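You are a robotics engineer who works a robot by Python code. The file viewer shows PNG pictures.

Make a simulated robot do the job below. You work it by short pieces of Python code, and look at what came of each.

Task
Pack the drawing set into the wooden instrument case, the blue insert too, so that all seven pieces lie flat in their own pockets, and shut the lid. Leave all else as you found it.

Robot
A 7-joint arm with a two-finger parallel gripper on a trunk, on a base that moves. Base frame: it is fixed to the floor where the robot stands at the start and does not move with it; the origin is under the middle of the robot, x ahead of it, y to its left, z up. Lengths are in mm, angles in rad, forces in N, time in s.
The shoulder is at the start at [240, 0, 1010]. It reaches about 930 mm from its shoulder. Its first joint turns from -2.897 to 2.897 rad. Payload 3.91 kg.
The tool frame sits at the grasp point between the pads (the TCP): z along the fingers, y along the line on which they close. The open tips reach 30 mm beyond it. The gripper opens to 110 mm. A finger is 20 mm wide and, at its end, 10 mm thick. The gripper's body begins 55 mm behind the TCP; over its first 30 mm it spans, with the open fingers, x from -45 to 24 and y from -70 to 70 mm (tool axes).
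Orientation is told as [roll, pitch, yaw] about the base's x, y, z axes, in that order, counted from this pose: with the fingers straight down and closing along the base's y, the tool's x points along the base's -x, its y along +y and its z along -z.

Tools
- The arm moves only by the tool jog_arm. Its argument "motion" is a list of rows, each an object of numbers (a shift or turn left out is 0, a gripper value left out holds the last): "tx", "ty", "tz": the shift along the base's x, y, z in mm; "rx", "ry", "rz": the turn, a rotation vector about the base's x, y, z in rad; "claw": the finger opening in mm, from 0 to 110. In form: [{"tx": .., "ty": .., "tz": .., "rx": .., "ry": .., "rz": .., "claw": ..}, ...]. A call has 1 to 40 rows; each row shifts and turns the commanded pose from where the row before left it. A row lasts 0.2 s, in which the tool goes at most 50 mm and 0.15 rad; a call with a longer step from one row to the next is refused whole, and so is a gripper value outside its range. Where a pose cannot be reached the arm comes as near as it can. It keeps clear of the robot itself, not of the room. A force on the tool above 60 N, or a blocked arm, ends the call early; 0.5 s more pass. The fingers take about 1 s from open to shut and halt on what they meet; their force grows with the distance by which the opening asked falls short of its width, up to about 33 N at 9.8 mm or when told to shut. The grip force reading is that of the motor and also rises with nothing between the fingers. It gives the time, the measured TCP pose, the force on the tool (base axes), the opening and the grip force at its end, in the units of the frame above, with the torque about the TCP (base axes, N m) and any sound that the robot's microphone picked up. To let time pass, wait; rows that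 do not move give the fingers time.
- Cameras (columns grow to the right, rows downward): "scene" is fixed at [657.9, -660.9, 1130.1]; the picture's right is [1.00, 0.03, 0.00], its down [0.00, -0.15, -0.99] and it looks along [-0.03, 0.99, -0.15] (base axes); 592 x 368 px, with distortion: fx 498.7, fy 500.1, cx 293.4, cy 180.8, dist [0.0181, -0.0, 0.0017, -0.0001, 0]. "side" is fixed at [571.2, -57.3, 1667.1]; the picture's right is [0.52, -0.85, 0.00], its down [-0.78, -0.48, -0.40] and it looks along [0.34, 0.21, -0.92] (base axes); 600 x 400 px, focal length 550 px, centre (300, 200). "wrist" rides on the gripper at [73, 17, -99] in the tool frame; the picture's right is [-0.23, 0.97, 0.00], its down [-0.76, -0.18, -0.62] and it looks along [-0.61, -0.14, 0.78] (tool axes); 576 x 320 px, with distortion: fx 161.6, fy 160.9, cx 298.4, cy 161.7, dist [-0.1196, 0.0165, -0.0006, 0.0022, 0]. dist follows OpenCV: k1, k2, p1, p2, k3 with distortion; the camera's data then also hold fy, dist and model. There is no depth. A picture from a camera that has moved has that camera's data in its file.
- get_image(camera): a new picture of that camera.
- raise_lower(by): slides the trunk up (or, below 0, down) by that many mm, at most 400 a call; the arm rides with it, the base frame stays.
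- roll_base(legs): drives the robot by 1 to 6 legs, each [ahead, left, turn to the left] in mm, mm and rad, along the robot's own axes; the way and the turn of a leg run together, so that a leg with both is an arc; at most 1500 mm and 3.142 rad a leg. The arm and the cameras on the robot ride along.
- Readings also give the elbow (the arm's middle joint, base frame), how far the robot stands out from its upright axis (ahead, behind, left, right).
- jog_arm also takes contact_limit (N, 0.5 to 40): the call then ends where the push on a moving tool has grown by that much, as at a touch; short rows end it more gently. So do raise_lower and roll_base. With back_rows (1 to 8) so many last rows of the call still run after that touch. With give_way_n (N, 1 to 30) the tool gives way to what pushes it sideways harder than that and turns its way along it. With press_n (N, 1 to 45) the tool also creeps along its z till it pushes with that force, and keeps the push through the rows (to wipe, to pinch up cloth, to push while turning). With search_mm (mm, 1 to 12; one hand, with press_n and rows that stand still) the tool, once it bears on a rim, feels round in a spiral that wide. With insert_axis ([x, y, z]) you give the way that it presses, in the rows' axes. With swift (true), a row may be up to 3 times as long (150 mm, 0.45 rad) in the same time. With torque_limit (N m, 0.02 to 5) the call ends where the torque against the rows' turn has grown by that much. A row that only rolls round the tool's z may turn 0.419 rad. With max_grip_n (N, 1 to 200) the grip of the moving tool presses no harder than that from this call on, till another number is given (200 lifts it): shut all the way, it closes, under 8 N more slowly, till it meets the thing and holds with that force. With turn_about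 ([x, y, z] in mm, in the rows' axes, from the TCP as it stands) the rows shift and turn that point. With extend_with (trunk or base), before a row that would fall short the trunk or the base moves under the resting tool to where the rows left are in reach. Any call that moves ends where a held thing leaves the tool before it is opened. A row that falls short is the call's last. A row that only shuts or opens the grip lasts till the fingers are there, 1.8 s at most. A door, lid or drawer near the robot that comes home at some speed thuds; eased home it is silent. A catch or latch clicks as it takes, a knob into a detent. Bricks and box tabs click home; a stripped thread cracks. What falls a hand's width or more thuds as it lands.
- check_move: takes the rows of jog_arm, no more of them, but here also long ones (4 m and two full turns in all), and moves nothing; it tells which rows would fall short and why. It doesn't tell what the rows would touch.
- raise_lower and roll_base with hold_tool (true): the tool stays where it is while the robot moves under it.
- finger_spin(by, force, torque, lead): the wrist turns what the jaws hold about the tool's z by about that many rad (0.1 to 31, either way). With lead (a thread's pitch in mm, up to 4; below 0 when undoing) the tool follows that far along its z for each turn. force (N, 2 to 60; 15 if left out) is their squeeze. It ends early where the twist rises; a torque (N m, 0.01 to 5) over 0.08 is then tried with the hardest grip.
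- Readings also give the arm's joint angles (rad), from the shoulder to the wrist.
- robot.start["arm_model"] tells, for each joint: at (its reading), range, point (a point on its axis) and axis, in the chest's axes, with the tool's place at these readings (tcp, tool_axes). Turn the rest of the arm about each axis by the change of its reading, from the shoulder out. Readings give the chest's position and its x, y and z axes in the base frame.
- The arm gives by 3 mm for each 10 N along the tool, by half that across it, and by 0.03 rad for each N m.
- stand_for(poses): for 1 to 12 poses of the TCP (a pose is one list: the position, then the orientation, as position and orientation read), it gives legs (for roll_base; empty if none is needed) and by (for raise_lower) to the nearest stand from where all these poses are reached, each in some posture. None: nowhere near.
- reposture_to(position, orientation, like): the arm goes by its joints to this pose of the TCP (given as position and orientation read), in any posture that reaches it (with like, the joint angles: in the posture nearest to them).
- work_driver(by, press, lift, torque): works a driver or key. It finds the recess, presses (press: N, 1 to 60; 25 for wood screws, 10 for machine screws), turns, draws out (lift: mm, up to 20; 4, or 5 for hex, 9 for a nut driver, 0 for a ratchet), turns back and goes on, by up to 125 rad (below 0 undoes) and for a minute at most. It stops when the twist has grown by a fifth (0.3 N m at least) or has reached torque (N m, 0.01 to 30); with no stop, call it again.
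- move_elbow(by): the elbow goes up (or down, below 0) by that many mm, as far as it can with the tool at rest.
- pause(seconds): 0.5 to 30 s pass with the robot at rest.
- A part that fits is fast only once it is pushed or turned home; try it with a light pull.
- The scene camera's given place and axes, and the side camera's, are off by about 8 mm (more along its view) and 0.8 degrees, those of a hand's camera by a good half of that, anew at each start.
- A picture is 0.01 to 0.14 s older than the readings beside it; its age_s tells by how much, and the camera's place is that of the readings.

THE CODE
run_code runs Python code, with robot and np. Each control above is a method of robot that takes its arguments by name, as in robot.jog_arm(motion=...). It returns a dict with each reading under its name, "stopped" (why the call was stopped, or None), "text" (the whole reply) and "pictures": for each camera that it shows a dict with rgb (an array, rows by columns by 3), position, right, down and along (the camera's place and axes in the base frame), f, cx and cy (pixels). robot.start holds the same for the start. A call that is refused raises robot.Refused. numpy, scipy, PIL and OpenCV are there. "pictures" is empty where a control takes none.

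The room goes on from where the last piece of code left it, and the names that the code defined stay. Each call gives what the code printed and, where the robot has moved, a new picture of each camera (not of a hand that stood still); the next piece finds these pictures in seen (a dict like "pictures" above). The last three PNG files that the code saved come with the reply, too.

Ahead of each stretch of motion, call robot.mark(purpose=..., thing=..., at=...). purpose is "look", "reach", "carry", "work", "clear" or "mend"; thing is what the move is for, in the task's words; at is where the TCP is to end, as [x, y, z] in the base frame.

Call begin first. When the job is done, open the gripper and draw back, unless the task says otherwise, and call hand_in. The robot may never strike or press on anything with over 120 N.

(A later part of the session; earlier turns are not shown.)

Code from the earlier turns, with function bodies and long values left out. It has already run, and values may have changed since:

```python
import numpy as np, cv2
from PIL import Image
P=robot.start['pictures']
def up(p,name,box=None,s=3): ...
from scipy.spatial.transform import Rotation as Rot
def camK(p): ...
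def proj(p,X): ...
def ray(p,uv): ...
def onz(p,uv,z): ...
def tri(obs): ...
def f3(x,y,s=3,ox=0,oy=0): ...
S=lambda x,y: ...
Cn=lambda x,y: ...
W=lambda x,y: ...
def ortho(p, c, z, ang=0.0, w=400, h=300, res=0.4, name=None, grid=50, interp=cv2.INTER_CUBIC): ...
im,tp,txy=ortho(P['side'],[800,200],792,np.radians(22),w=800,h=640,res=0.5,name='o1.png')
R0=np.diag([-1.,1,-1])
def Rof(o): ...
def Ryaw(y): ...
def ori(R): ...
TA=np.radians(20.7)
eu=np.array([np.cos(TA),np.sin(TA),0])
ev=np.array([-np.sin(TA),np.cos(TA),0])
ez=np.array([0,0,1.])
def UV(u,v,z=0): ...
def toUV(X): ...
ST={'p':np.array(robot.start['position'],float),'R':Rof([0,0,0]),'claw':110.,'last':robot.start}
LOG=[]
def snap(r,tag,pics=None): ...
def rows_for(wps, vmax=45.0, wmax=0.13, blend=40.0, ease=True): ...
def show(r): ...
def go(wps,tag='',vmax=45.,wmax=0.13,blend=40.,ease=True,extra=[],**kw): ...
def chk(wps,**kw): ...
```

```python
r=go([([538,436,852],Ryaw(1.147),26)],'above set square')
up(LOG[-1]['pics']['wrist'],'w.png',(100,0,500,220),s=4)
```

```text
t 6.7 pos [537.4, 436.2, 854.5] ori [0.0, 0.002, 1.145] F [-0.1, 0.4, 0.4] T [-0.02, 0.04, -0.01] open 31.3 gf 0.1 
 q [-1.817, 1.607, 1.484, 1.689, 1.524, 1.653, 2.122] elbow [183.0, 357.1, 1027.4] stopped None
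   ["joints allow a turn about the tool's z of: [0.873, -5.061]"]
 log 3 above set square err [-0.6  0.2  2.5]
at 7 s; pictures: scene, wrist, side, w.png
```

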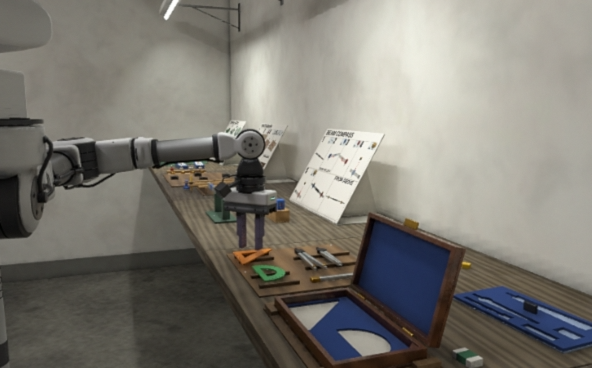

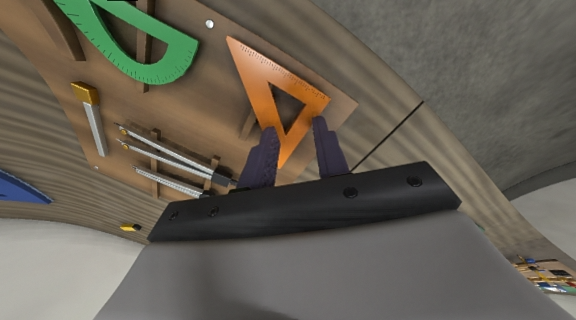

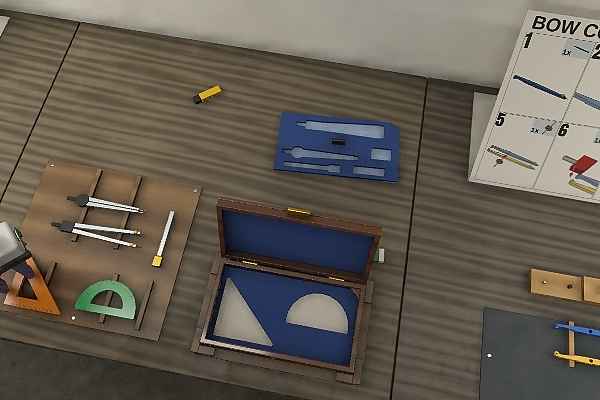

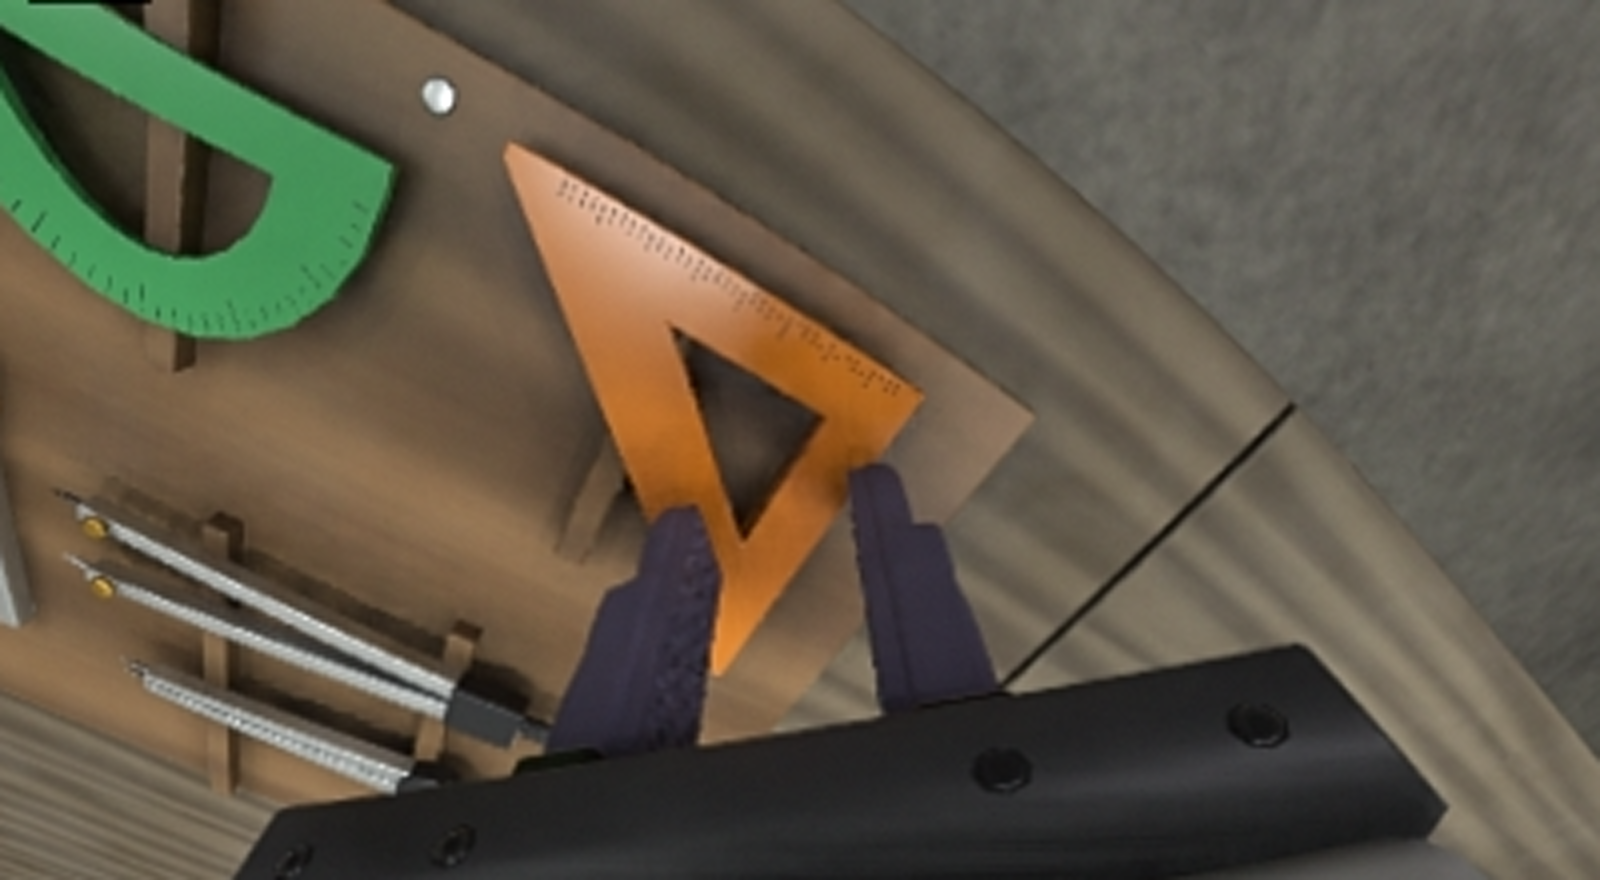

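```python
from scipy.ndimage import map_coordinates
np.set_printoptions(precision=3,suppress=True,linewidth=160)
for L in LOG:
    K,d,Rc,C=camK(L['pics']['wrist'])
    print(L['tag'],L['R'].T@(C-L['p']),Rot.from_matrix(L['R'].T@Rc.T).as_rotvec(),L['pics']['wrist']['age_s'])
M_t=np.mean([L['R'].T@(camK(L['pics']['wrist'])[3]-L['p']) for L in LOG],0)
M_R=Rot.from_matrix([L['R'].T@camK(L['pics']['wrist'])[2].T for L in LOG]).mean().as_matrix()
CAL={'wrist':np.zeros(6),'side':np.zeros(6),'scene':np.zeros(6)}
def cam(i,c,cal=None,dp=None):
    cal=CAL if cal is None else cal
    L=LOG[i];p=dict(L['pics'][c]);x=cal[c]
    if c=='wrist':
        Rt,pt=L['R'],L['p']
        if dp is None: dp=L.get('dp')
        if dp is not None: Rt=Rot.from_rotvec(dp[3:]*1e-3).as_matrix()@Rt; pt=pt+dp[:3]
        Rc=Rt@Rot.from_rotvec(x[3:]*1e-3).as_matrix()@M_R; C=pt+Rt@(M_t+x[:3])
    else:
        K,d,R,C=camK(p); Rc=Rot.from_rotvec(x[3:]*1e-3).as_matrix()@R.T; C=C+x[:3]
    p['position']=C;p['right'],p['down'],p['along']=Rc.T
    return p
def overlay(p,polys,name,box=None,s=4,col=(255,0,0)):
    im=p['rgb']; box=box or (0,0,im.shape[1],im.shape[0])
    im=cv2.resize(im[box[1]:box[3],box[0]:box[2]],None,fx=s,fy=s,interpolation=cv2.INTER_CUBIC).copy()
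    for Pl in polys:
        Pl=np.array(Pl,float)
        pts=np.concatenate([np.linspace(a,b,12) for a,b in zip(Pl[:-1],Pl[1:])])
        uv=(proj(p,pts)-np.array(box[:2])+.5)*s-.5
        if np.abs(uv).max()<2e4: cv2.polylines(im,[np.round(uv*16).astype(np.int32)],False,col,1,cv2.LINE_AA,4)
    if name: Image.fromarray(im).save(name)
    return im
def fingers(i,o=None,z0=30,z1=8):
    L=LOG[i];o=L['open'] if o is None else o;out=[]
    for s in(1,-1):
        q=np.array([[10,o/2],[10,o/2+10],[-10,o/2+10],[-10,o/2],[10,o/2]])*[1,s]
        out.append(np.c_[q,np.full(5,z0)])
        for k in range(4): out.append([[*q[k],z0],[*q[k],z1]])
    return [np.array(a,float)@L['R'].T+L['p'] for a in out]
ims=[overlay(cam(i,'wrist'),fingers(i),None,(190,95,400,195),s=7) for i in(1,3)]
Image.fromarray(np.vstack(ims)).save('f.png')
```

```text
start [ 75.23  17.35 -97.75] [-0.482 -0.605  1.723] 0.099
pass case [ 74.363  17.446 -98.702] [-0.476 -0.604  1.723] 0.128
pass protractor [ 74.211  17.17  -98.009] [-0.479 -0.602  1.722] 0.108
above set square [ 73.208  17.176 -96.854] [-0.478 -0.605  1.725] 0.098
at 7 s; pictures: f.png
```

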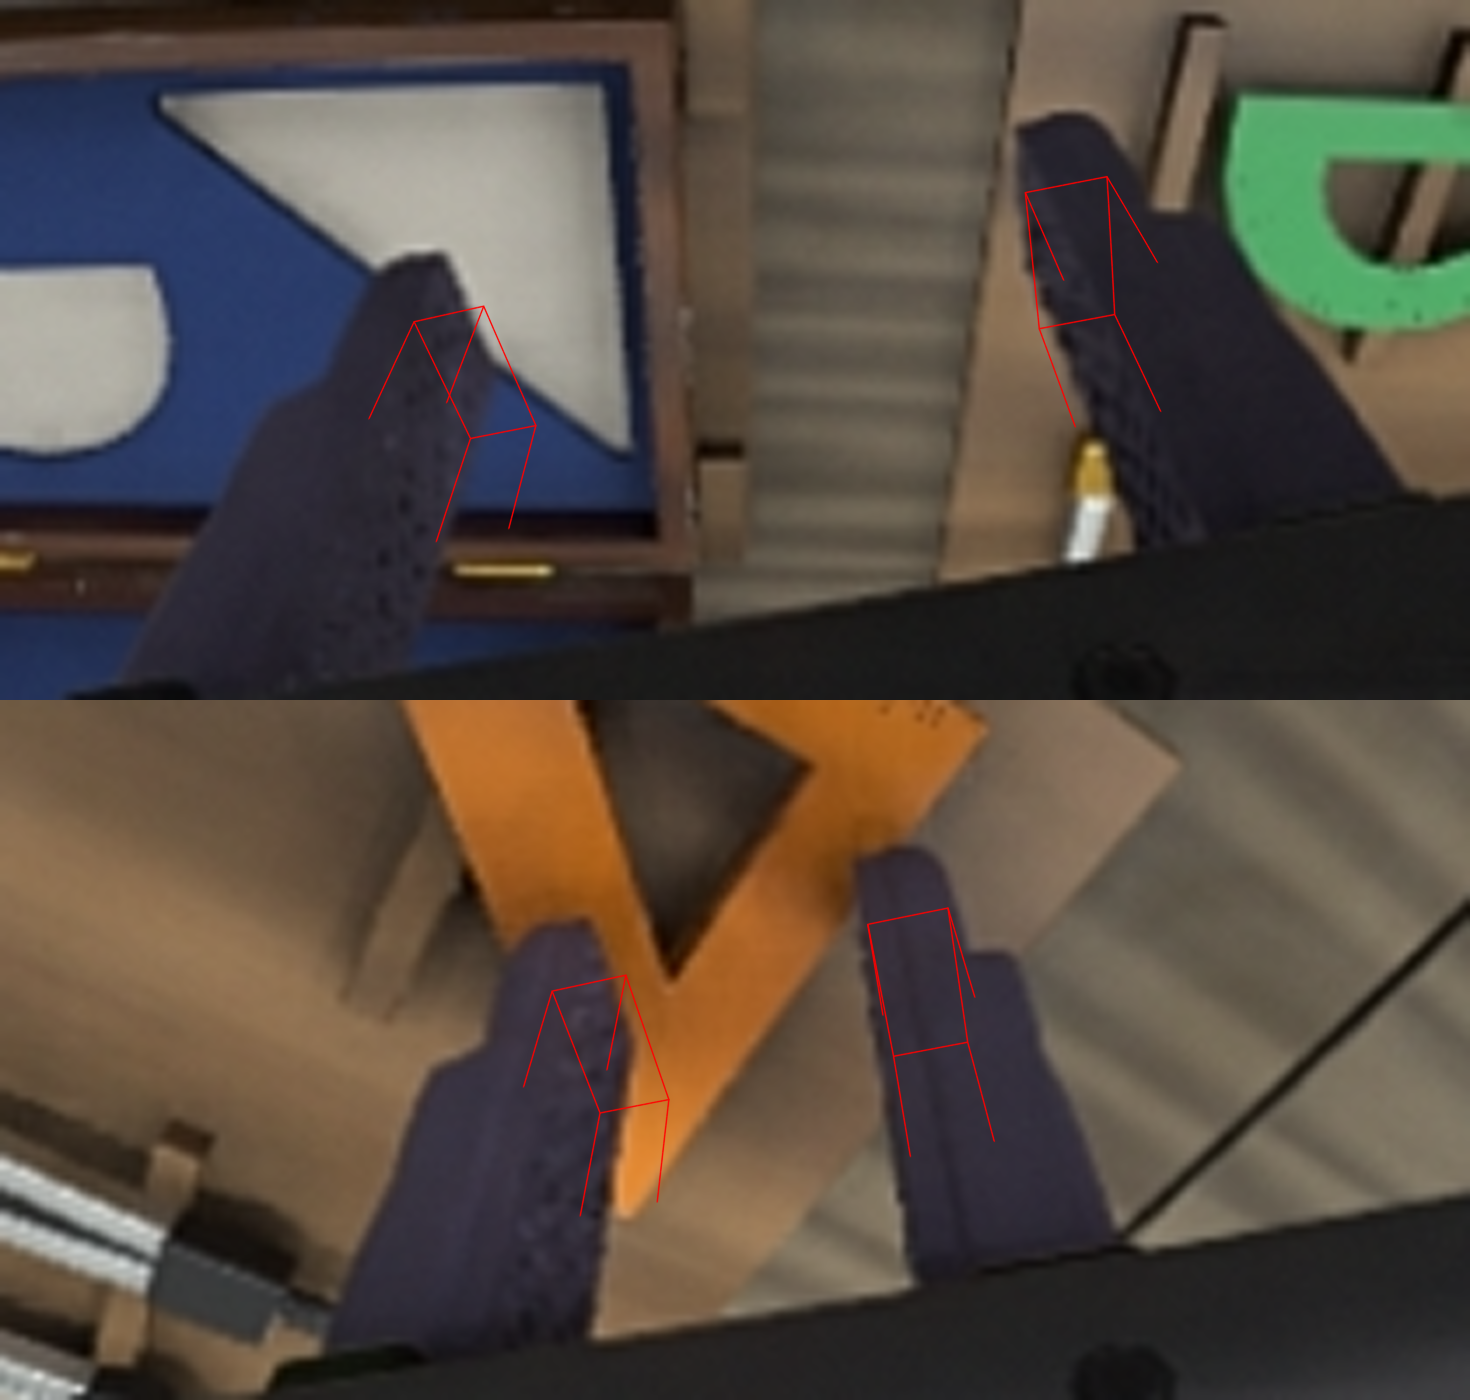

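```python
cmd=[[526.5,-169.7,1062.1,0],[610,150,930,.6],[570,320,885,.95],[538,436,852,1.147]]
Mr=np.array([[-0.23,0.97,0],[-0.76,-0.18,-0.62],[-0.61,-0.14,0.78]]).T
print(M_R.T)
AM=robot.start['arm_model']
for L,c in zip(LOG,cmd):
    K,d,Rc,C=camK(L['pics']['wrist'])
    Rt=Rc.T@M_R.T
    print(L['tag'],'cam-derived',C-Rt@np.array([73,17,-99])-c[:3],ori(Rt)-[0,0,c[3]],' reading',L['p']-c[:3],ori(L['R'])-[0,0,c[3]])
g=robot.get_image(camera='wrist'); print(g.keys()); print(g['text'])
print({k:v for k,v in g['pictures']['wrist'].items() if k!='rgb'})
print({k:v for k,v in LOG[-1]['pics']['wrist'].items() if k!='rgb'})
print({k:v for k,v in seen['wrist'].items() if k!='rgb'})
print(np.abs(g['pictures']['wrist']['rgb'].astype(int)-LOG[-1]['pics']['wrist']['rgb']).mean(),np.abs(g['pictures']['wrist']['rgb'].astype(int)-seen['wrist']['rgb']).mean())
print(ST['last']['pictures'].keys())
up(g['pictures']['wrist'],'w.png',(190,20,400,195),s=7)
```

```text
[[-0.227  0.974  0.   ]
 [-0.761 -0.177 -0.624]
 [-0.608 -0.142  0.781]]
start cam-derived [-1.955  0.475 -1.062] [ 0.001 -0.001 -0.002]  reading [0. 0. 0.] [ 0.     0.002 -0.002]
pass case cam-derived [-1.306  0.177  1.316] [-0.005 -0.     0.002]  reading [0.1 0.8 1.7] [-0.003 -0.002  0.002]
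pass protractor cam-derived [-2.367 -0.925 -0.691] [-0.001  0.     0.002]  reading [-1.3 -0.1  0.4] [-0.002 -0.001  0.001]
above set square cam-derived [-0.703 -0.038  0.351] [-0.001  0.002 -0.004]  reading [-0.6  0.2  2.5] [-0.     0.002 -0.002]
dict_keys(['stopped', 'text', 'taken', 'pictures'])
taken
{'position': array([491.6, 376.8, 951.5]), 'right': array([-0.792,  0.611, -0.001]), 'down': array([0.477, 0.62 , 0.623]), 'along': array([ 0.381,  0.492, -0.783]), 'f': 161.6, 'cx': 298.4, 'cy': 161.7, 'fy': 160.9, 'dist': array([-0.12 ,  0.017, -0.001,  0.002,  0.   ]), 'model': 'radial', 'age_s': 0.098}
{'position': array([491.6, 376.8, 951.5]), 'right': array([-0.792,  0.611, -0.001]), 'down': array([0.477, 0.62 , 0.623]), 'along': array([ 0.381,  0.492, -0.783]), 'f': 161.6, 'cx': 298.4, 'cy': 161.7, 'fy': 160.9, 'dist': array([-0.12 ,  0.017, -0.001,  0.002,  0.   ]), 'model': 'radial', 'age_s': 0.098}
{'position': array([491.6, 376.8, 951.5]), 'right': array([-0.792,  0.611, -0.001]), 'down': array([0.477, 0.62 , 0.623]), 'along': array([ 0.381,  0.492, -0.783]), 'f': 161.6, 'cx': 298.4, 'cy': 161.7, 'fy': 160.9, 'dist': array([-0.12 ,  0.017, -0.001,  0.002,  0.   ]), 'model': 'radial', 'age_s': 0.098}
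1.5035282841435185 1.1640552662037038
dict_keys([])
at 7 s; pictures: w.png
```

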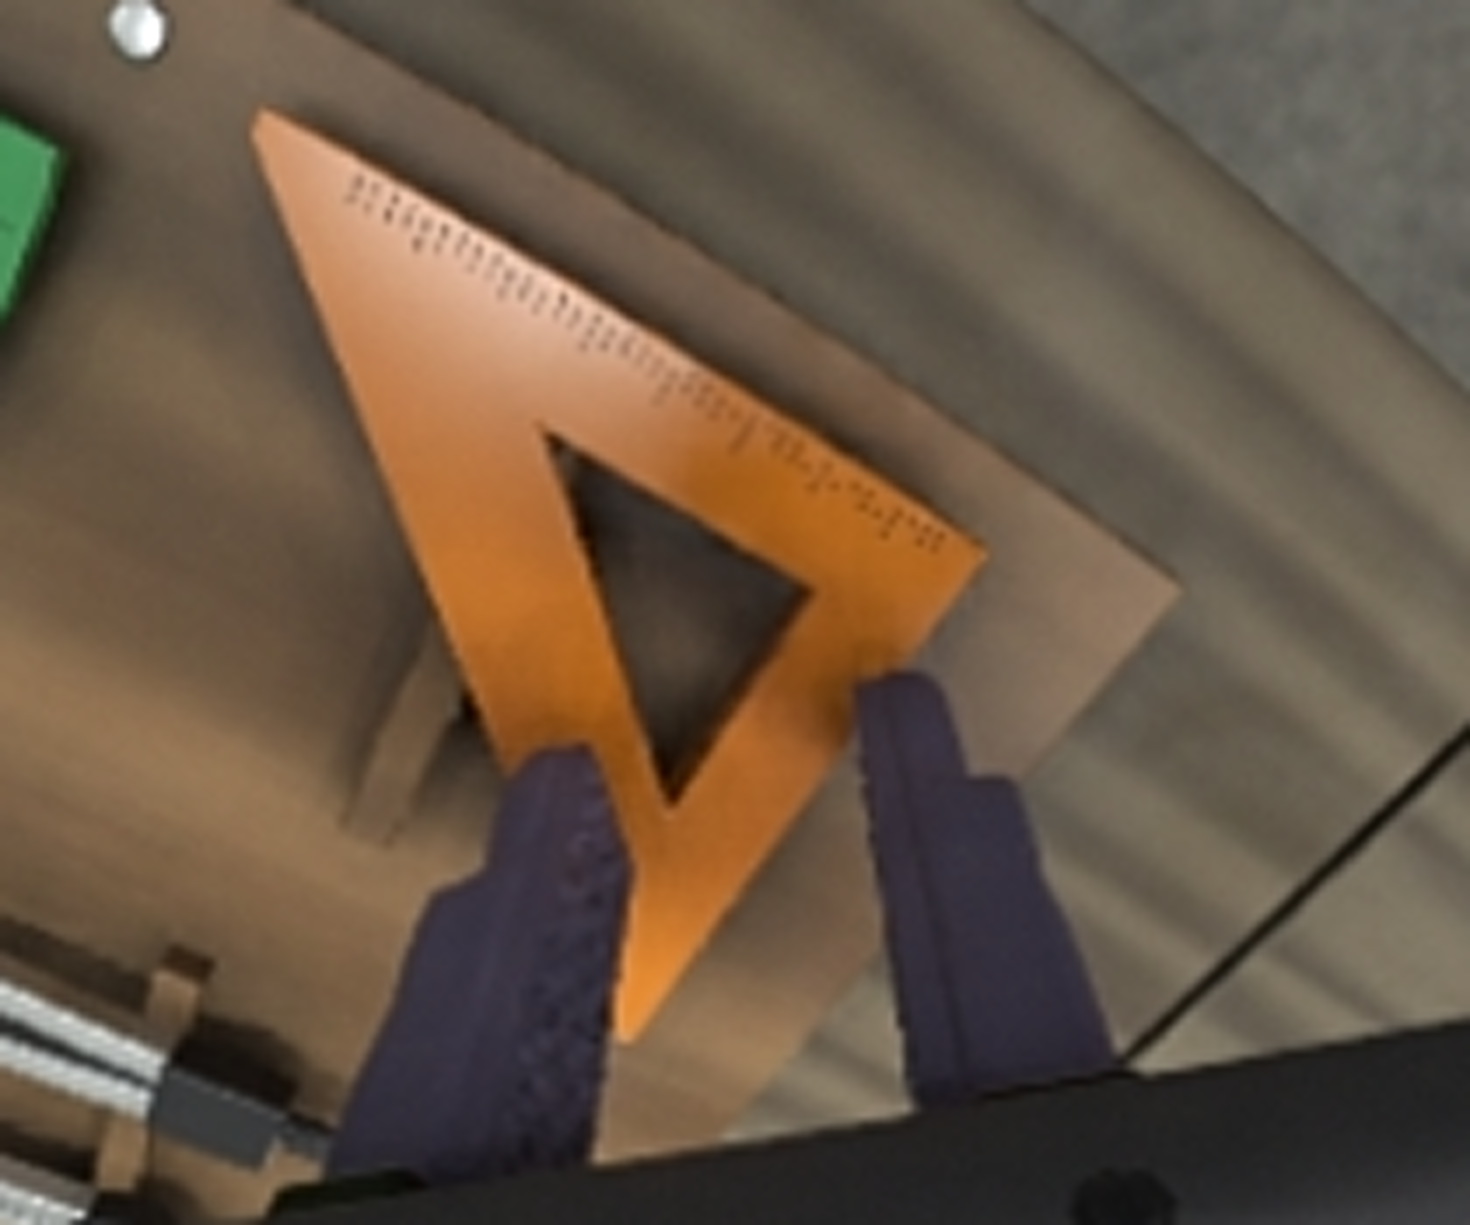

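```python
def fixlog(L):
    K,d,Rc,C=camK(L['pics']['wrist'])
    Rt=Rc.T@M_R.T; pt=C-Rt@M_t
    L['p_read'],L['R_read']=L['p'].copy(),L['R'].copy()
    L['p']=(L['p']+pt)/2; L['R']=Rot.from_matrix([L['R'],Rt]).mean().as_matrix()
def avgpic(c,n=4):
    ps=[robot.get_image(camera=c)['pictures'][c] for _ in range(n)]
    p=dict(ps[-1]); p['rgb']=np.round(np.mean([q['rgb'] for q in ps],0)).astype(np.uint8); return p
def snap(r,tag):
    pics={'wrist':avgpic('wrist',2),'side':avgpic('side',1),'scene':avgpic('scene',1)}
    LOG.append(dict(tag=tag,p=np.array(r['position'],float),R=Rof(r['orientation']),open=r['opening'],pics=pics,q=r['joint angles'],cmd=(ST['p'].copy(),ST['R'].copy())))
    fixlog(LOG[-1]); return len(LOG)-1
for L in LOG: fixlog(L)
# ---- parameters
PAR={};PRI={}
def addp(n,v,s): PAR[n]=np.array(v,float); PRI[n]=(np.array(v,float),np.broadcast_to(np.array(s,float),np.shape(v)).copy())
addp('wrist',np.zeros(6),[4,4,4,8,8,8]);addp('side',np.zeros(6),[8,8,12,14,14,14]);addp('scene',np.zeros(6),[8,12,8,14,14,14])
def cam(i,c,Q=None):
    Q=PAR if Q is None else Q
    L=LOG[i];p=dict(L['pics'][c]);x=Q[c]
    if c=='wrist':
        pt,Rt=tcp(i,Q)
        Rc=Rt@Rot.from_rotvec(x[3:]*1e-3).as_matrix()@M_R; C=pt+Rt@(M_t+x[:3])
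    else:
        K,d,R,C=camK(p); Rc=Rot.from_rotvec(x[3:]*1e-3).as_matrix()@R.T; C=C+x[:3]
    p['position']=C;p['right'],p['down'],p['along']=Rc.T
    return p
def tcp(i,Q=None):
    Q=PAR if Q is None else Q
    L=LOG[i];dp=Q.get('dp%d'%i,np.zeros(6))
    return L['p']+dp[:3],Rot.from_rotvec(dp[3:]*1e-3).as_matrix()@L['R']
def posemat(x): # x,y,z,yaw(deg),tilt about local x,y(deg)
    return np.array(x[:3]),Rot.from_euler('ZXY',np.radians(x[3:6])).as_matrix()
# shapes: list of (loop Nx2 with material on the left, closed?, thickness below top, edge mask)
def sh_setsq(Q):
    L,w,t=Q['s_setsq']; li=L-w*(2+2**.5)
    return [(np.array([[0,0],[0,-L],[L,0],[0,0]]),t),(np.array([[w,-w],[w+li,-w],[w,-w-li],[w,-w]]),t)]
def arc(R,x0,n=16):
    a0=np.arccos(x0/R); a=np.linspace(-a0,a0,n+1); q=np.c_[R*np.cos(a),R*np.sin(a)]; return np.vstack([q,q[:1]])
def sh_prot(Q):
    R,x0,r,x1,t=Q['s_prot']
    return [(arc(R,x0),t),(arc(r,x1,10)[::-1],t)]
def sh_ptri(Q):
    L,t=Q['s_ptri']; return [(np.array([[0,0],[L,0],[0,-L],[0,0]]),t)]
def sh_pprot(Q):
    R,x0,t=Q['s_pprot']; return [(arc(R,x0)[::-1],t)]
def sh_rect(n): 
    def f(Q):
        a,b,t=Q[n]; return [(np.array([[-a,-b],[a,-b],[a,b],[-a,b],[-a,-b]])/2,t)]
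    return f
def sh_ins(Q):
    a,b,c,t=Q['s_ins']; a/=2;b/=2
    return [(np.array([[-a,-b],[a-c,-b],[a,-b+c],[a,b],[-a,b],[-a,-b]]),t)]
OBJ={}
def addobj(n,shape,pose,sig=[20,20,20,20,.01,.01],side=.6,posef=None): 
    if posef is None: addp('o_'+n,pose,sig)
    OBJ[n]=dict(shape=shape,side=side,posef=posef or (lambda Q,i,n=n:posemat(Q['o_'+n])))
def wloops(n,Q=None,i=None):
    Q=PAR if Q is None else Q
    p,R=OBJ[n]['posef'](Q,i); return [(np.c_[l,np.zeros(len(l))]@R.T+p,t,R[:,2]) for l,t in OBJ[n]['shape'](Q)]
def wl(n,i=None): return [l for l,t,z in wloops(n,None,i)]
addp('s_setsq',[97,15,2.5],[5,3,1]);addp('s_prot',[47,-7,26,7,2.5],[5,8,5,8,1]);addp('s_ptri',[100,3],[5,1]);addp('s_pprot',[49,-8,3],[5,8,1]);addp('s_ins',[120,220,18,6],[5,5,5,2])
im,tp,txy=ortho(LOG[3]['pics']['side'],[680,230],795,TA,w=300,h=600,res=0.5)
im,tp,txy=ortho(LOG[3]['pics']['side'],UV(700,-20),795,TA,w=640,h=260,res=0.4,name='o1.png')
im2,_,_=ortho(cam(2,'wrist'),UV(700,-20),795,TA,w=640,h=260,res=0.4)
im3,_,_=ortho(cam(1,'wrist'),UV(700,-20),795,TA,w=640,h=260,res=0.4)
Image.fromarray(np.vstack([im2,im3])).save('o2.png')
```

```text
at 7 s; pictures: o1.png, o2.png
```

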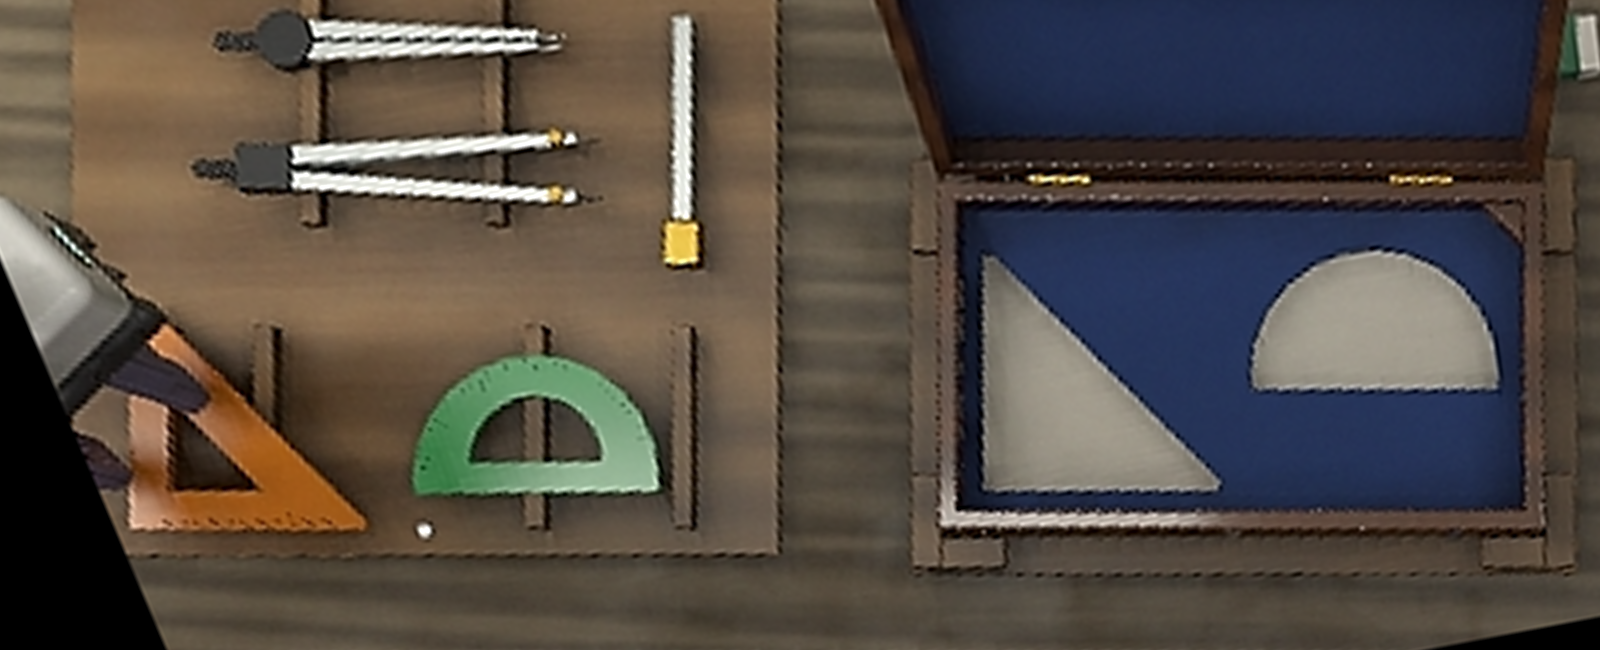

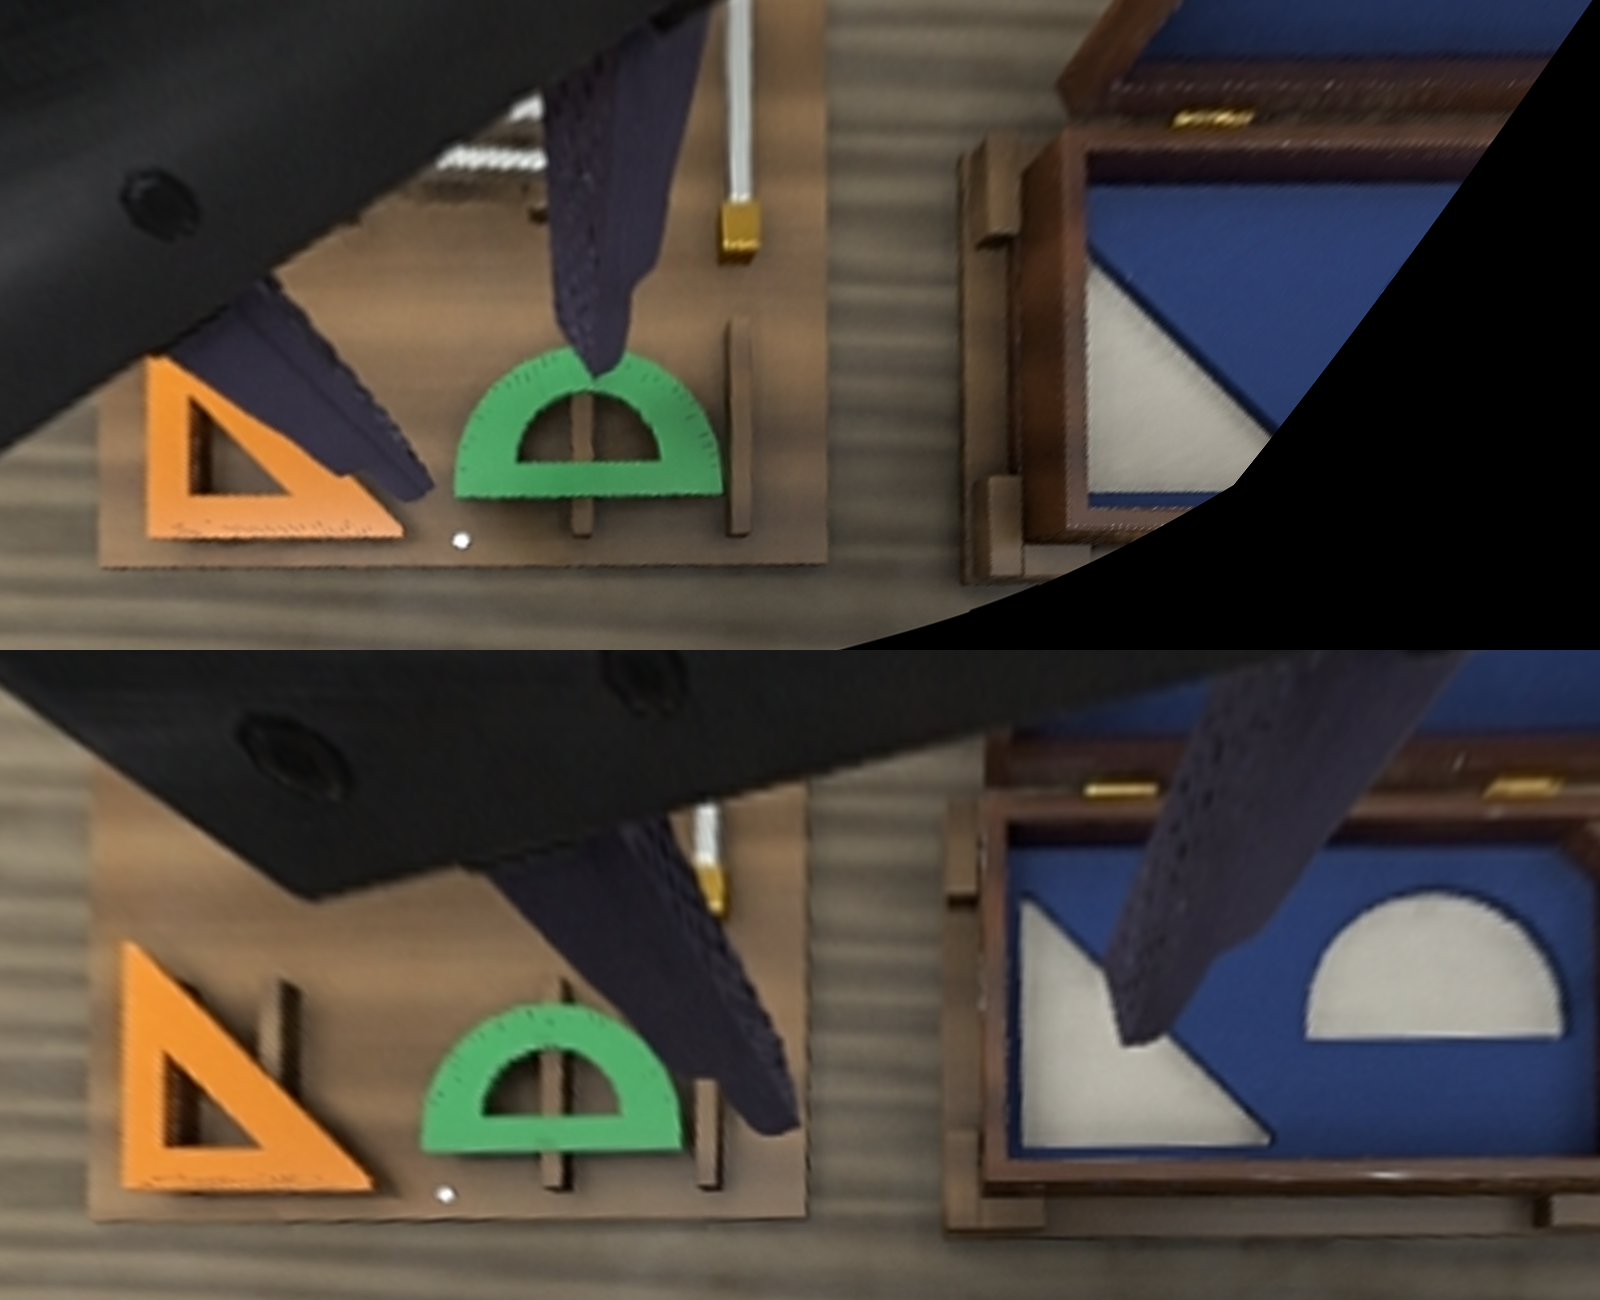

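```python
W4=lambda x,y:f3(x,y,4,100,0)
SO=lambda x,y:proj(LOG[3]['pics']['side'],np.r_[txy([x,y]),795])
PT={
'triRA':[(1,'wrist',W4(1563,437)),(2,'wrist',W4(1220,528)),(3,'wrist',W4(925,398)),(3,'side',SO(130,529)),(0,'scene',Cn(133,290))],
'triR':[(1,'wrist',W4(1369,418)),(2,'wrist',W4(958,421)),(3,'wrist',W4(508,147)),(3,'side',SO(367,527)),(0,'scene',Cn(170,336))],
'triF':[(1,'wrist',W4(1436,622)),(3,'wrist',W4(718,678)),(0,'side',S(80,746)),(0,'scene',Cn(287,275))],
'inRA':[(1,'wrist',W4(1510,468)),(2,'wrist',W4(1153,552)),(3,'wrist',W4(824,417)),(3,'side',SO(171,490))],
'inR':[(1,'wrist',W4(1440,462)),(2,'wrist',W4(1056,513)),(3,'wrist',W4(670,322)),(3,'side',SO(258,491))],
'protL':[(0,'wrist',W(1265,208)),(1,'wrist',W4(1313,449)),(2,'wrist',W4(875,440)),(3,'wrist',W4(393,166)),(3,'side',SO(415,494)),(0,'scene',Cn(208,343))],
'protR':[(1,'wrist',W4(1067,433)),(2,'wrist',W4(516,318)),(3,'side',SO(660,492)),(0,'scene',Cn(258,403))],
'screw':[(0,'wrist',W(1237,173)),(1,'wrist',W4(1310,403)),(2,'wrist',W4(891,382)),(3,'wrist',W4(438,96)),(3,'side',SO(424,529)),(0,'scene',Cn(181,369))],
'bNR':[(0,'wrist',W(818,369)),(1,'wrist',W4(948,354)),(2,'wrist',W4(379,164)),(3,'side',SO(779,554)),(0,'scene',Cn(240,464))],
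'bNL':[(2,'wrist',W4(1281,518)),(3,'wrist',W4(1034,416)),(0,'scene',Cn(108,298))],
'pRA':[(1,'wrist',W4(704,429)),(3,'side',SO(985,491))],
'pF':[(0,'wrist',W(684,660)),(1,'wrist',W4(719,640)),(3,'side',SO(986,254)),(0,'scene',Cn(560,484))],
'pR':[(0,'wrist',W(478,606)),(1,'wrist',W4(451,437)),(3,'side',SO(1222,488))],
'ppL':[(1,'wrist',W4(446,532)),(3,'side',SO(1253,388)),(0,'scene',Cn(551,604))],
'ppR':[(1,'wrist',W4(244,538)),(3,'side',SO(1498,389))],
'hL':[(0,'wrist',W(646,738)),(1,'wrist',W4(648,706)),(3,'side',SO(1060,179)),(0,'scene',Cn(642,464))],
'hR':[(1,'wrist',W4(355,701)),(3,'side',SO(1421,179)),(0,'scene',Cn(832,606))],
'sFR':[(0,'side',S(585,572)),(0,'wrist',W(836,753)),(3,'wrist',np.array([96.,167.]))],
'sFL':[(0,'side',S(156,495)),(0,'scene',Cn(524,260))],
'iNL':[(0,'side',S(822,507)),(0,'scene',Cn(1015,463))],'iFL':[(0,'side',S(846,337)),(0,'scene',Cn(1208,424))],'iNR':[(0,'side',S(1194,545)),(0,'scene',Cn(1455,680))],
'lidL':[(0,'side',S(653,612)),(0,'scene',Cn(678,132)),(0,'wrist',W(922,910))],
}
for k,o in PT.items(): addp('x_'+k,tri([(cam(i,c),uv) for i,c,uv in o])[0],100)
for i in range(4): addp('dp%d'%i,np.zeros(6),[.5,.5,.5,1.5,1.5,1.5])
def solve(names,resfs,loss='soft_l1',nfev=30,verbose=True):
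    sz=[PAR[n].size for n in names];off=np.r_[0,np.cumsum(sz)]
    def un(x):
        Q=dict(PAR)
        for n,a,b in zip(names,off[:-1],off[1:]): Q[n]=x[a:b]
        return Q
    def f(x):
        Q=un(x); r=np.concatenate([g(Q) for g in resfs]); 
        if loss: r=np.sign(r)*np.sqrt(2*(np.sqrt(1+r*r)-1)+1e-18) if loss=='soft_l1' else np.sign(r)*np.sqrt(np.log1p(r*r))
        return np.concatenate([r]+[(Q[n]-PRI[n][0])/PRI[n][1] for n in names])
    x=np.concatenate([PAR[n] for n in names]);r=f(x);lam=1e-6
    for it in range(nfev):
        J=np.array([(f(x+1e-3*e)-r)/1e-3 for e in np.eye(len(x))]).T
        H=J.T@J;g=J.T@r
        for k in range(8):
            dx=-np.linalg.solve(H+lam*np.diag(np.diag(H)),g);r2=f(x+dx)
            if r2@r2<r@r: break
            lam*=10
        imp=r@r-r2@r2
        if imp>0: x=x+dx;r=r2;lam=max(lam/10,1e-8)
        if imp<1e-2: break
    Q=un(x);sd=np.sqrt(np.diag(np.linalg.inv(H)));SD={}
    for n,a,b in zip(names,off[:-1],off[1:]): PAR[n]=Q[n].copy();SD[n]=sd[a:b]
    if verbose: print('cost',r@r,len(r),'it',it)
    return SD
def res_pts(Q):
    cs={};out=[]
    for k,o in PT.items():
        for i,c,uv in o:
            if (i,c) not in cs: cs[i,c]=cam(i,c,Q)
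            out.append((proj(cs[i,c],Q['x_'+k])-uv)/0.5)
    return np.concatenate(out)
SD=solve(['wrist','side','scene']+['dp%d'%i for i in range(4)]+['x_'+k for k in PT],[res_pts])
np.set_printoptions(precision=2,suppress=True,linewidth=160)
for n in ['wrist','side','scene']+['dp%d'%i for i in range(4)]: print(n,PAR[n],SD[n])
for k,o in PT.items(): print(k,PAR['x_'+k],SD['x_'+k],[float(np.round(np.linalg.norm(proj(cam(i,c),PAR['x_'+k])-uv),1)) for i,c,uv in o])
def fingers(i,o=None,z0=30,z1=8):
    L=LOG[i];o=L['open'] if o is None else o;out=[];p,R=tcp(i)
    for s in(1,-1):
        q=np.array([[10,o/2],[10,o/2+10],[-10,o/2+10],[-10,o/2],[10,o/2]])*[1,s]
        out.append(np.c_[q,np.full(5,z0)])
        for k in range(4): out.append([[*q[k],z0],[*q[k],z1]])
    return [np.array(a,float)@R.T+p for a in out]
ims=[overlay(cam(i,'wrist'),fingers(i),None,(190,95,400,195),s=7) for i in(1,3)]
Image.fromarray(np.vstack(ims)).save('f.png')
```

```text
cost 44.005097634944 273 it 7
wrist [-5.96  0.81  1.12 -1.91 -5.11  2.67] [2.55 2.45 3.5  2.44 4.43 4.49]
side [-4.   -0.8   2.32 -6.97 -8.97  0.2 ] [5.02 5.18 5.23 5.87 5.61 4.6 ]
scene [ -3.     2.87   2.4    7.57   4.22 -11.44] [4.67 5.79 4.99 4.86 6.16 4.75]
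dp0 [-0.13 -0.12 -0.14 -0.69  0.26  0.5 ] [0.48 0.49 0.49 1.38 1.43 1.33]
dp1 [0.13 0.26 0.24 0.69 0.11 0.2 ] [0.39 0.42 0.42 1.35 1.42 1.25]
dp2 [ 0.55  0.12  0.1   0.18 -0.32 -1.06] [0.35 0.39 0.44 1.45 1.47 1.35]
dp3 [-0.53 -0.25 -0.22 -0.12  0.36  0.24] [0.41 0.45 0.46 1.49 1.47 1.38]
triRA [496.36 431.94 813.65] [2.67 2.69 3.91] [0.4, 0.6, 0.2, 0.2, 0.1]
triR [529.8  346.12 813.43] [2.68 2.41 3.74] [0.3, 0.2, 0.1, 0.2, 1.0]
triF [582.61 463.4  814.3 ] [3.14 3.09 3.93] [0.1, 0.4, 0.2, 0.6]
inRA [515.72 422.31 814.04] [2.74 2.7  3.91] [0.1, 0.5, 0.1, 0.3]
inR [528.14 387.93 815.  ] [2.74 2.55 3.82] [0.2, 0.2, 0.3, 1.1]
protL [548.42 333.25 814.07] [2.75 2.44 3.72] [0.3, 0.0, 0.0, 0.2, 0.3, 0.4]
protR [582.6  243.5  814.24] [2.82 2.43 3.75] [0.6, 0.3, 0.2, 0.4]
screw [536.02 328.48 803.55] [2.68 2.39 3.75] [0.2, 0.3, 0.1, 0.2, 0.5, 0.6]
bNR [576.64 195.24 802.55] [2.76 2.35 3.75] [0.1, 0.2, 0.1, 0.2, 0.5]
bNL [478.12 455.18 802.  ] [2.65 2.88 4.09] [0.5, 0.2, 0.3]
pRA [628.83 126.43 809.02] [3.04 2.57 4.77] [0.1, 0.2]
pF [716.92 159.34 808.76] [3.41 2.93 3.93] [0.3, 0.1, 0.4, 0.3]
pR [663.1   39.87 808.04] [3.2  2.72 4.03] [0.2, 0.1, 0.3]
ppL [704.52  41.41 809.2 ] [3.36 2.91 3.86] [0.5, 0.4, 0.6]
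ppR [738.72 -48.56 807.68] [3.68 3.21 4.21] [0.2, 0.1]
hL [750.54 138.19 825.79] [3.56 3.05 3.93] [0.8, 0.1, 0.2, 0.5]
hR [800.91   7.53 825.07] [3.84 3.33 3.95] [0.2, 0.2, 0.1]
sFR [813.91 295.84 803.33] [4.04 3.47 3.88] [0.3, 0.4, 0.1]
sFL [722.64 540.71 801.04] [3.98 4.53 4.98] [0.1, 0.2]
iNL [922.8  203.46 801.82] [4.62 4.01 4.7 ] [0.4, 0.4]
iFL [1028.46  254.07  802.35] [5.34 4.59 5.27] [0.0, 0.0]
iNR [1015.75    5.66  801.21] [5.17 4.31 4.74] [0.2, 0.1]
lidL [770.55 195.76 953.77] [3.67 3.19 3.83] [0.5, 0.3, 0.4]
at 7 s; pictures: f.png
```

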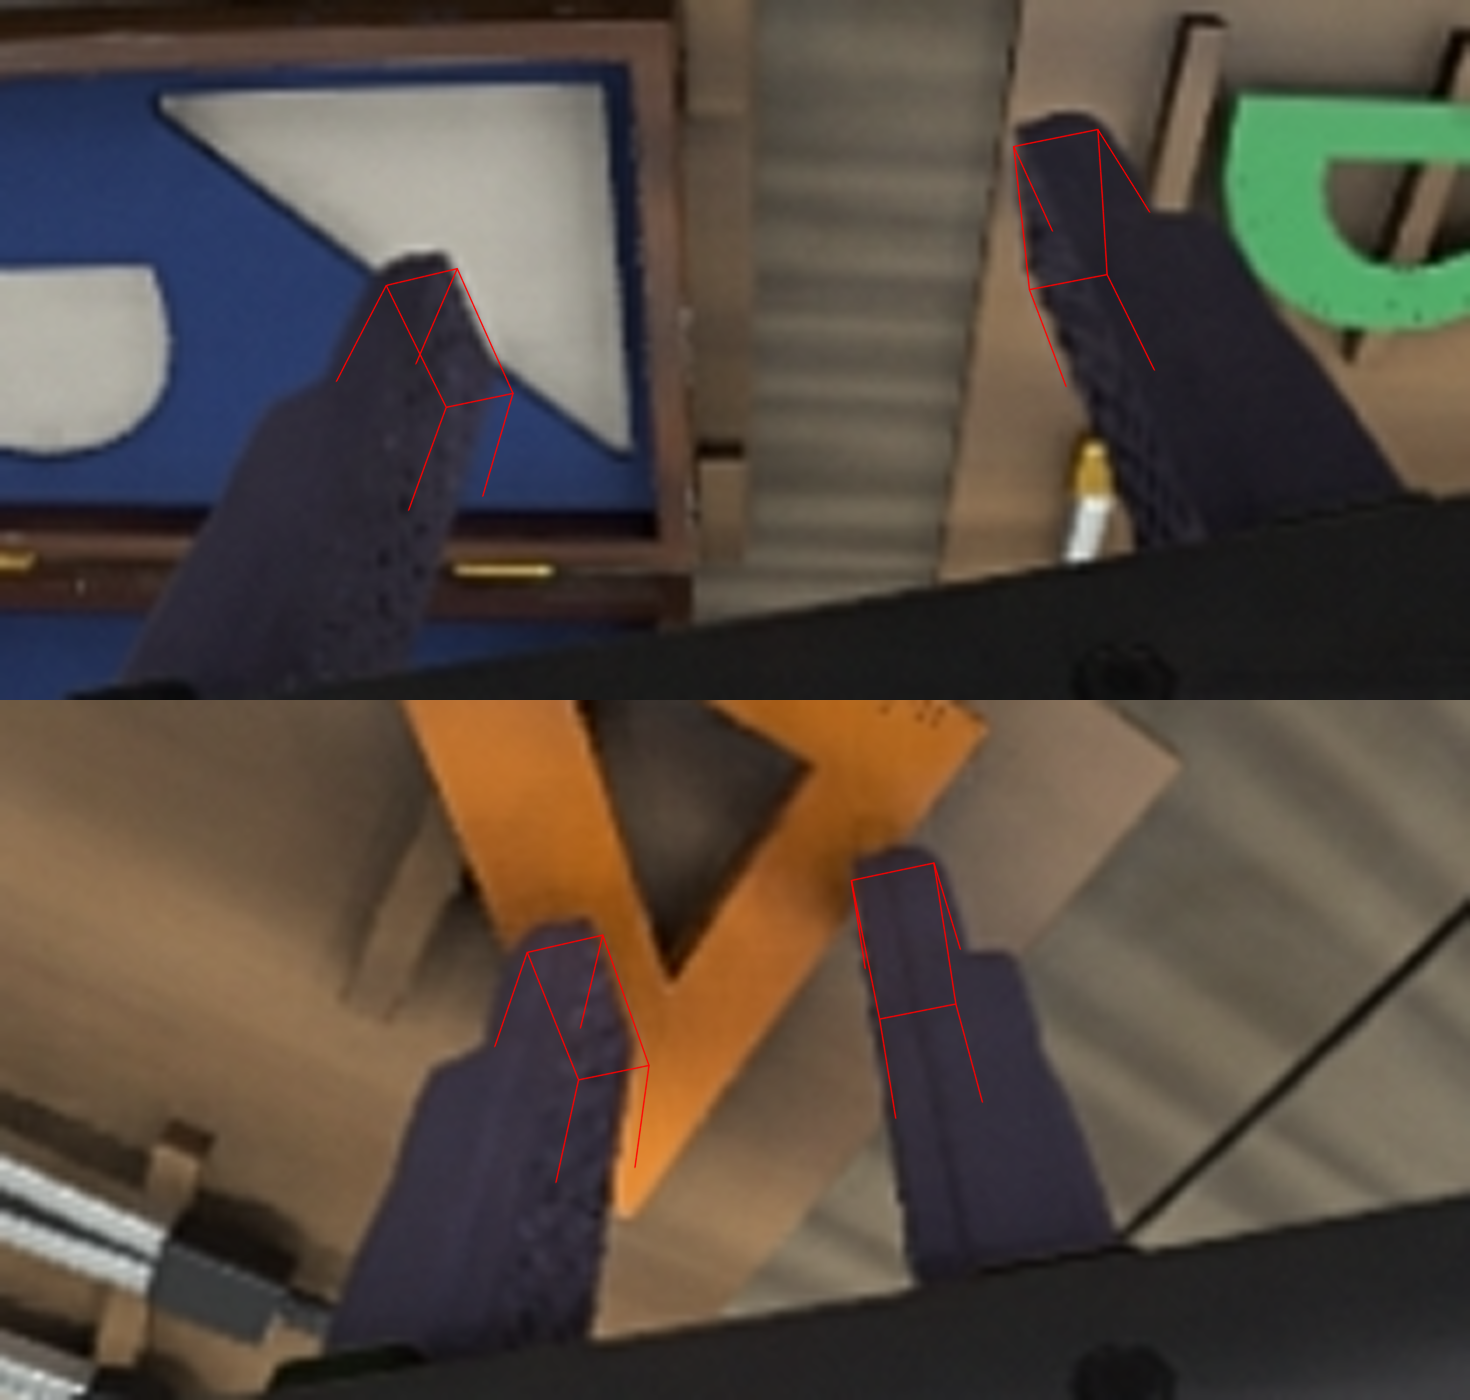

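```python
def crop(p,box,s): 
    im=p['rgb'] if isinstance(p,dict) else p
    return cv2.resize(im[box[1]:box[3],box[0]:box[2]],None,fx=s,fy=s,interpolation=cv2.INTER_CUBIC)
def gam(im,g=.6): return (255*(im/255.)**g).astype(np.uint8)
BL=[(210,125),(225,120),(238,118),(248,117)];BR=[(350,98),(327,101),(314,104),(304,106)]
r1=np.hstack([gam(crop(LOG[i]['pics']['wrist'],(x,y,x+40,y+56),10)) for i,(x,y) in enumerate(BL)])
r2=np.hstack([gam(crop(LOG[i]['pics']['wrist'],(x,y,x+40,y+56),10)) for i,(x,y) in enumerate(BR)])
Image.fromarray(np.vstack([r1,r2])).save('f.png')
print([L['open'] for L in LOG])
```

```text
[110.0, 70.4, 50.1, 31.3]
at 7 s; pictures: f.png
```

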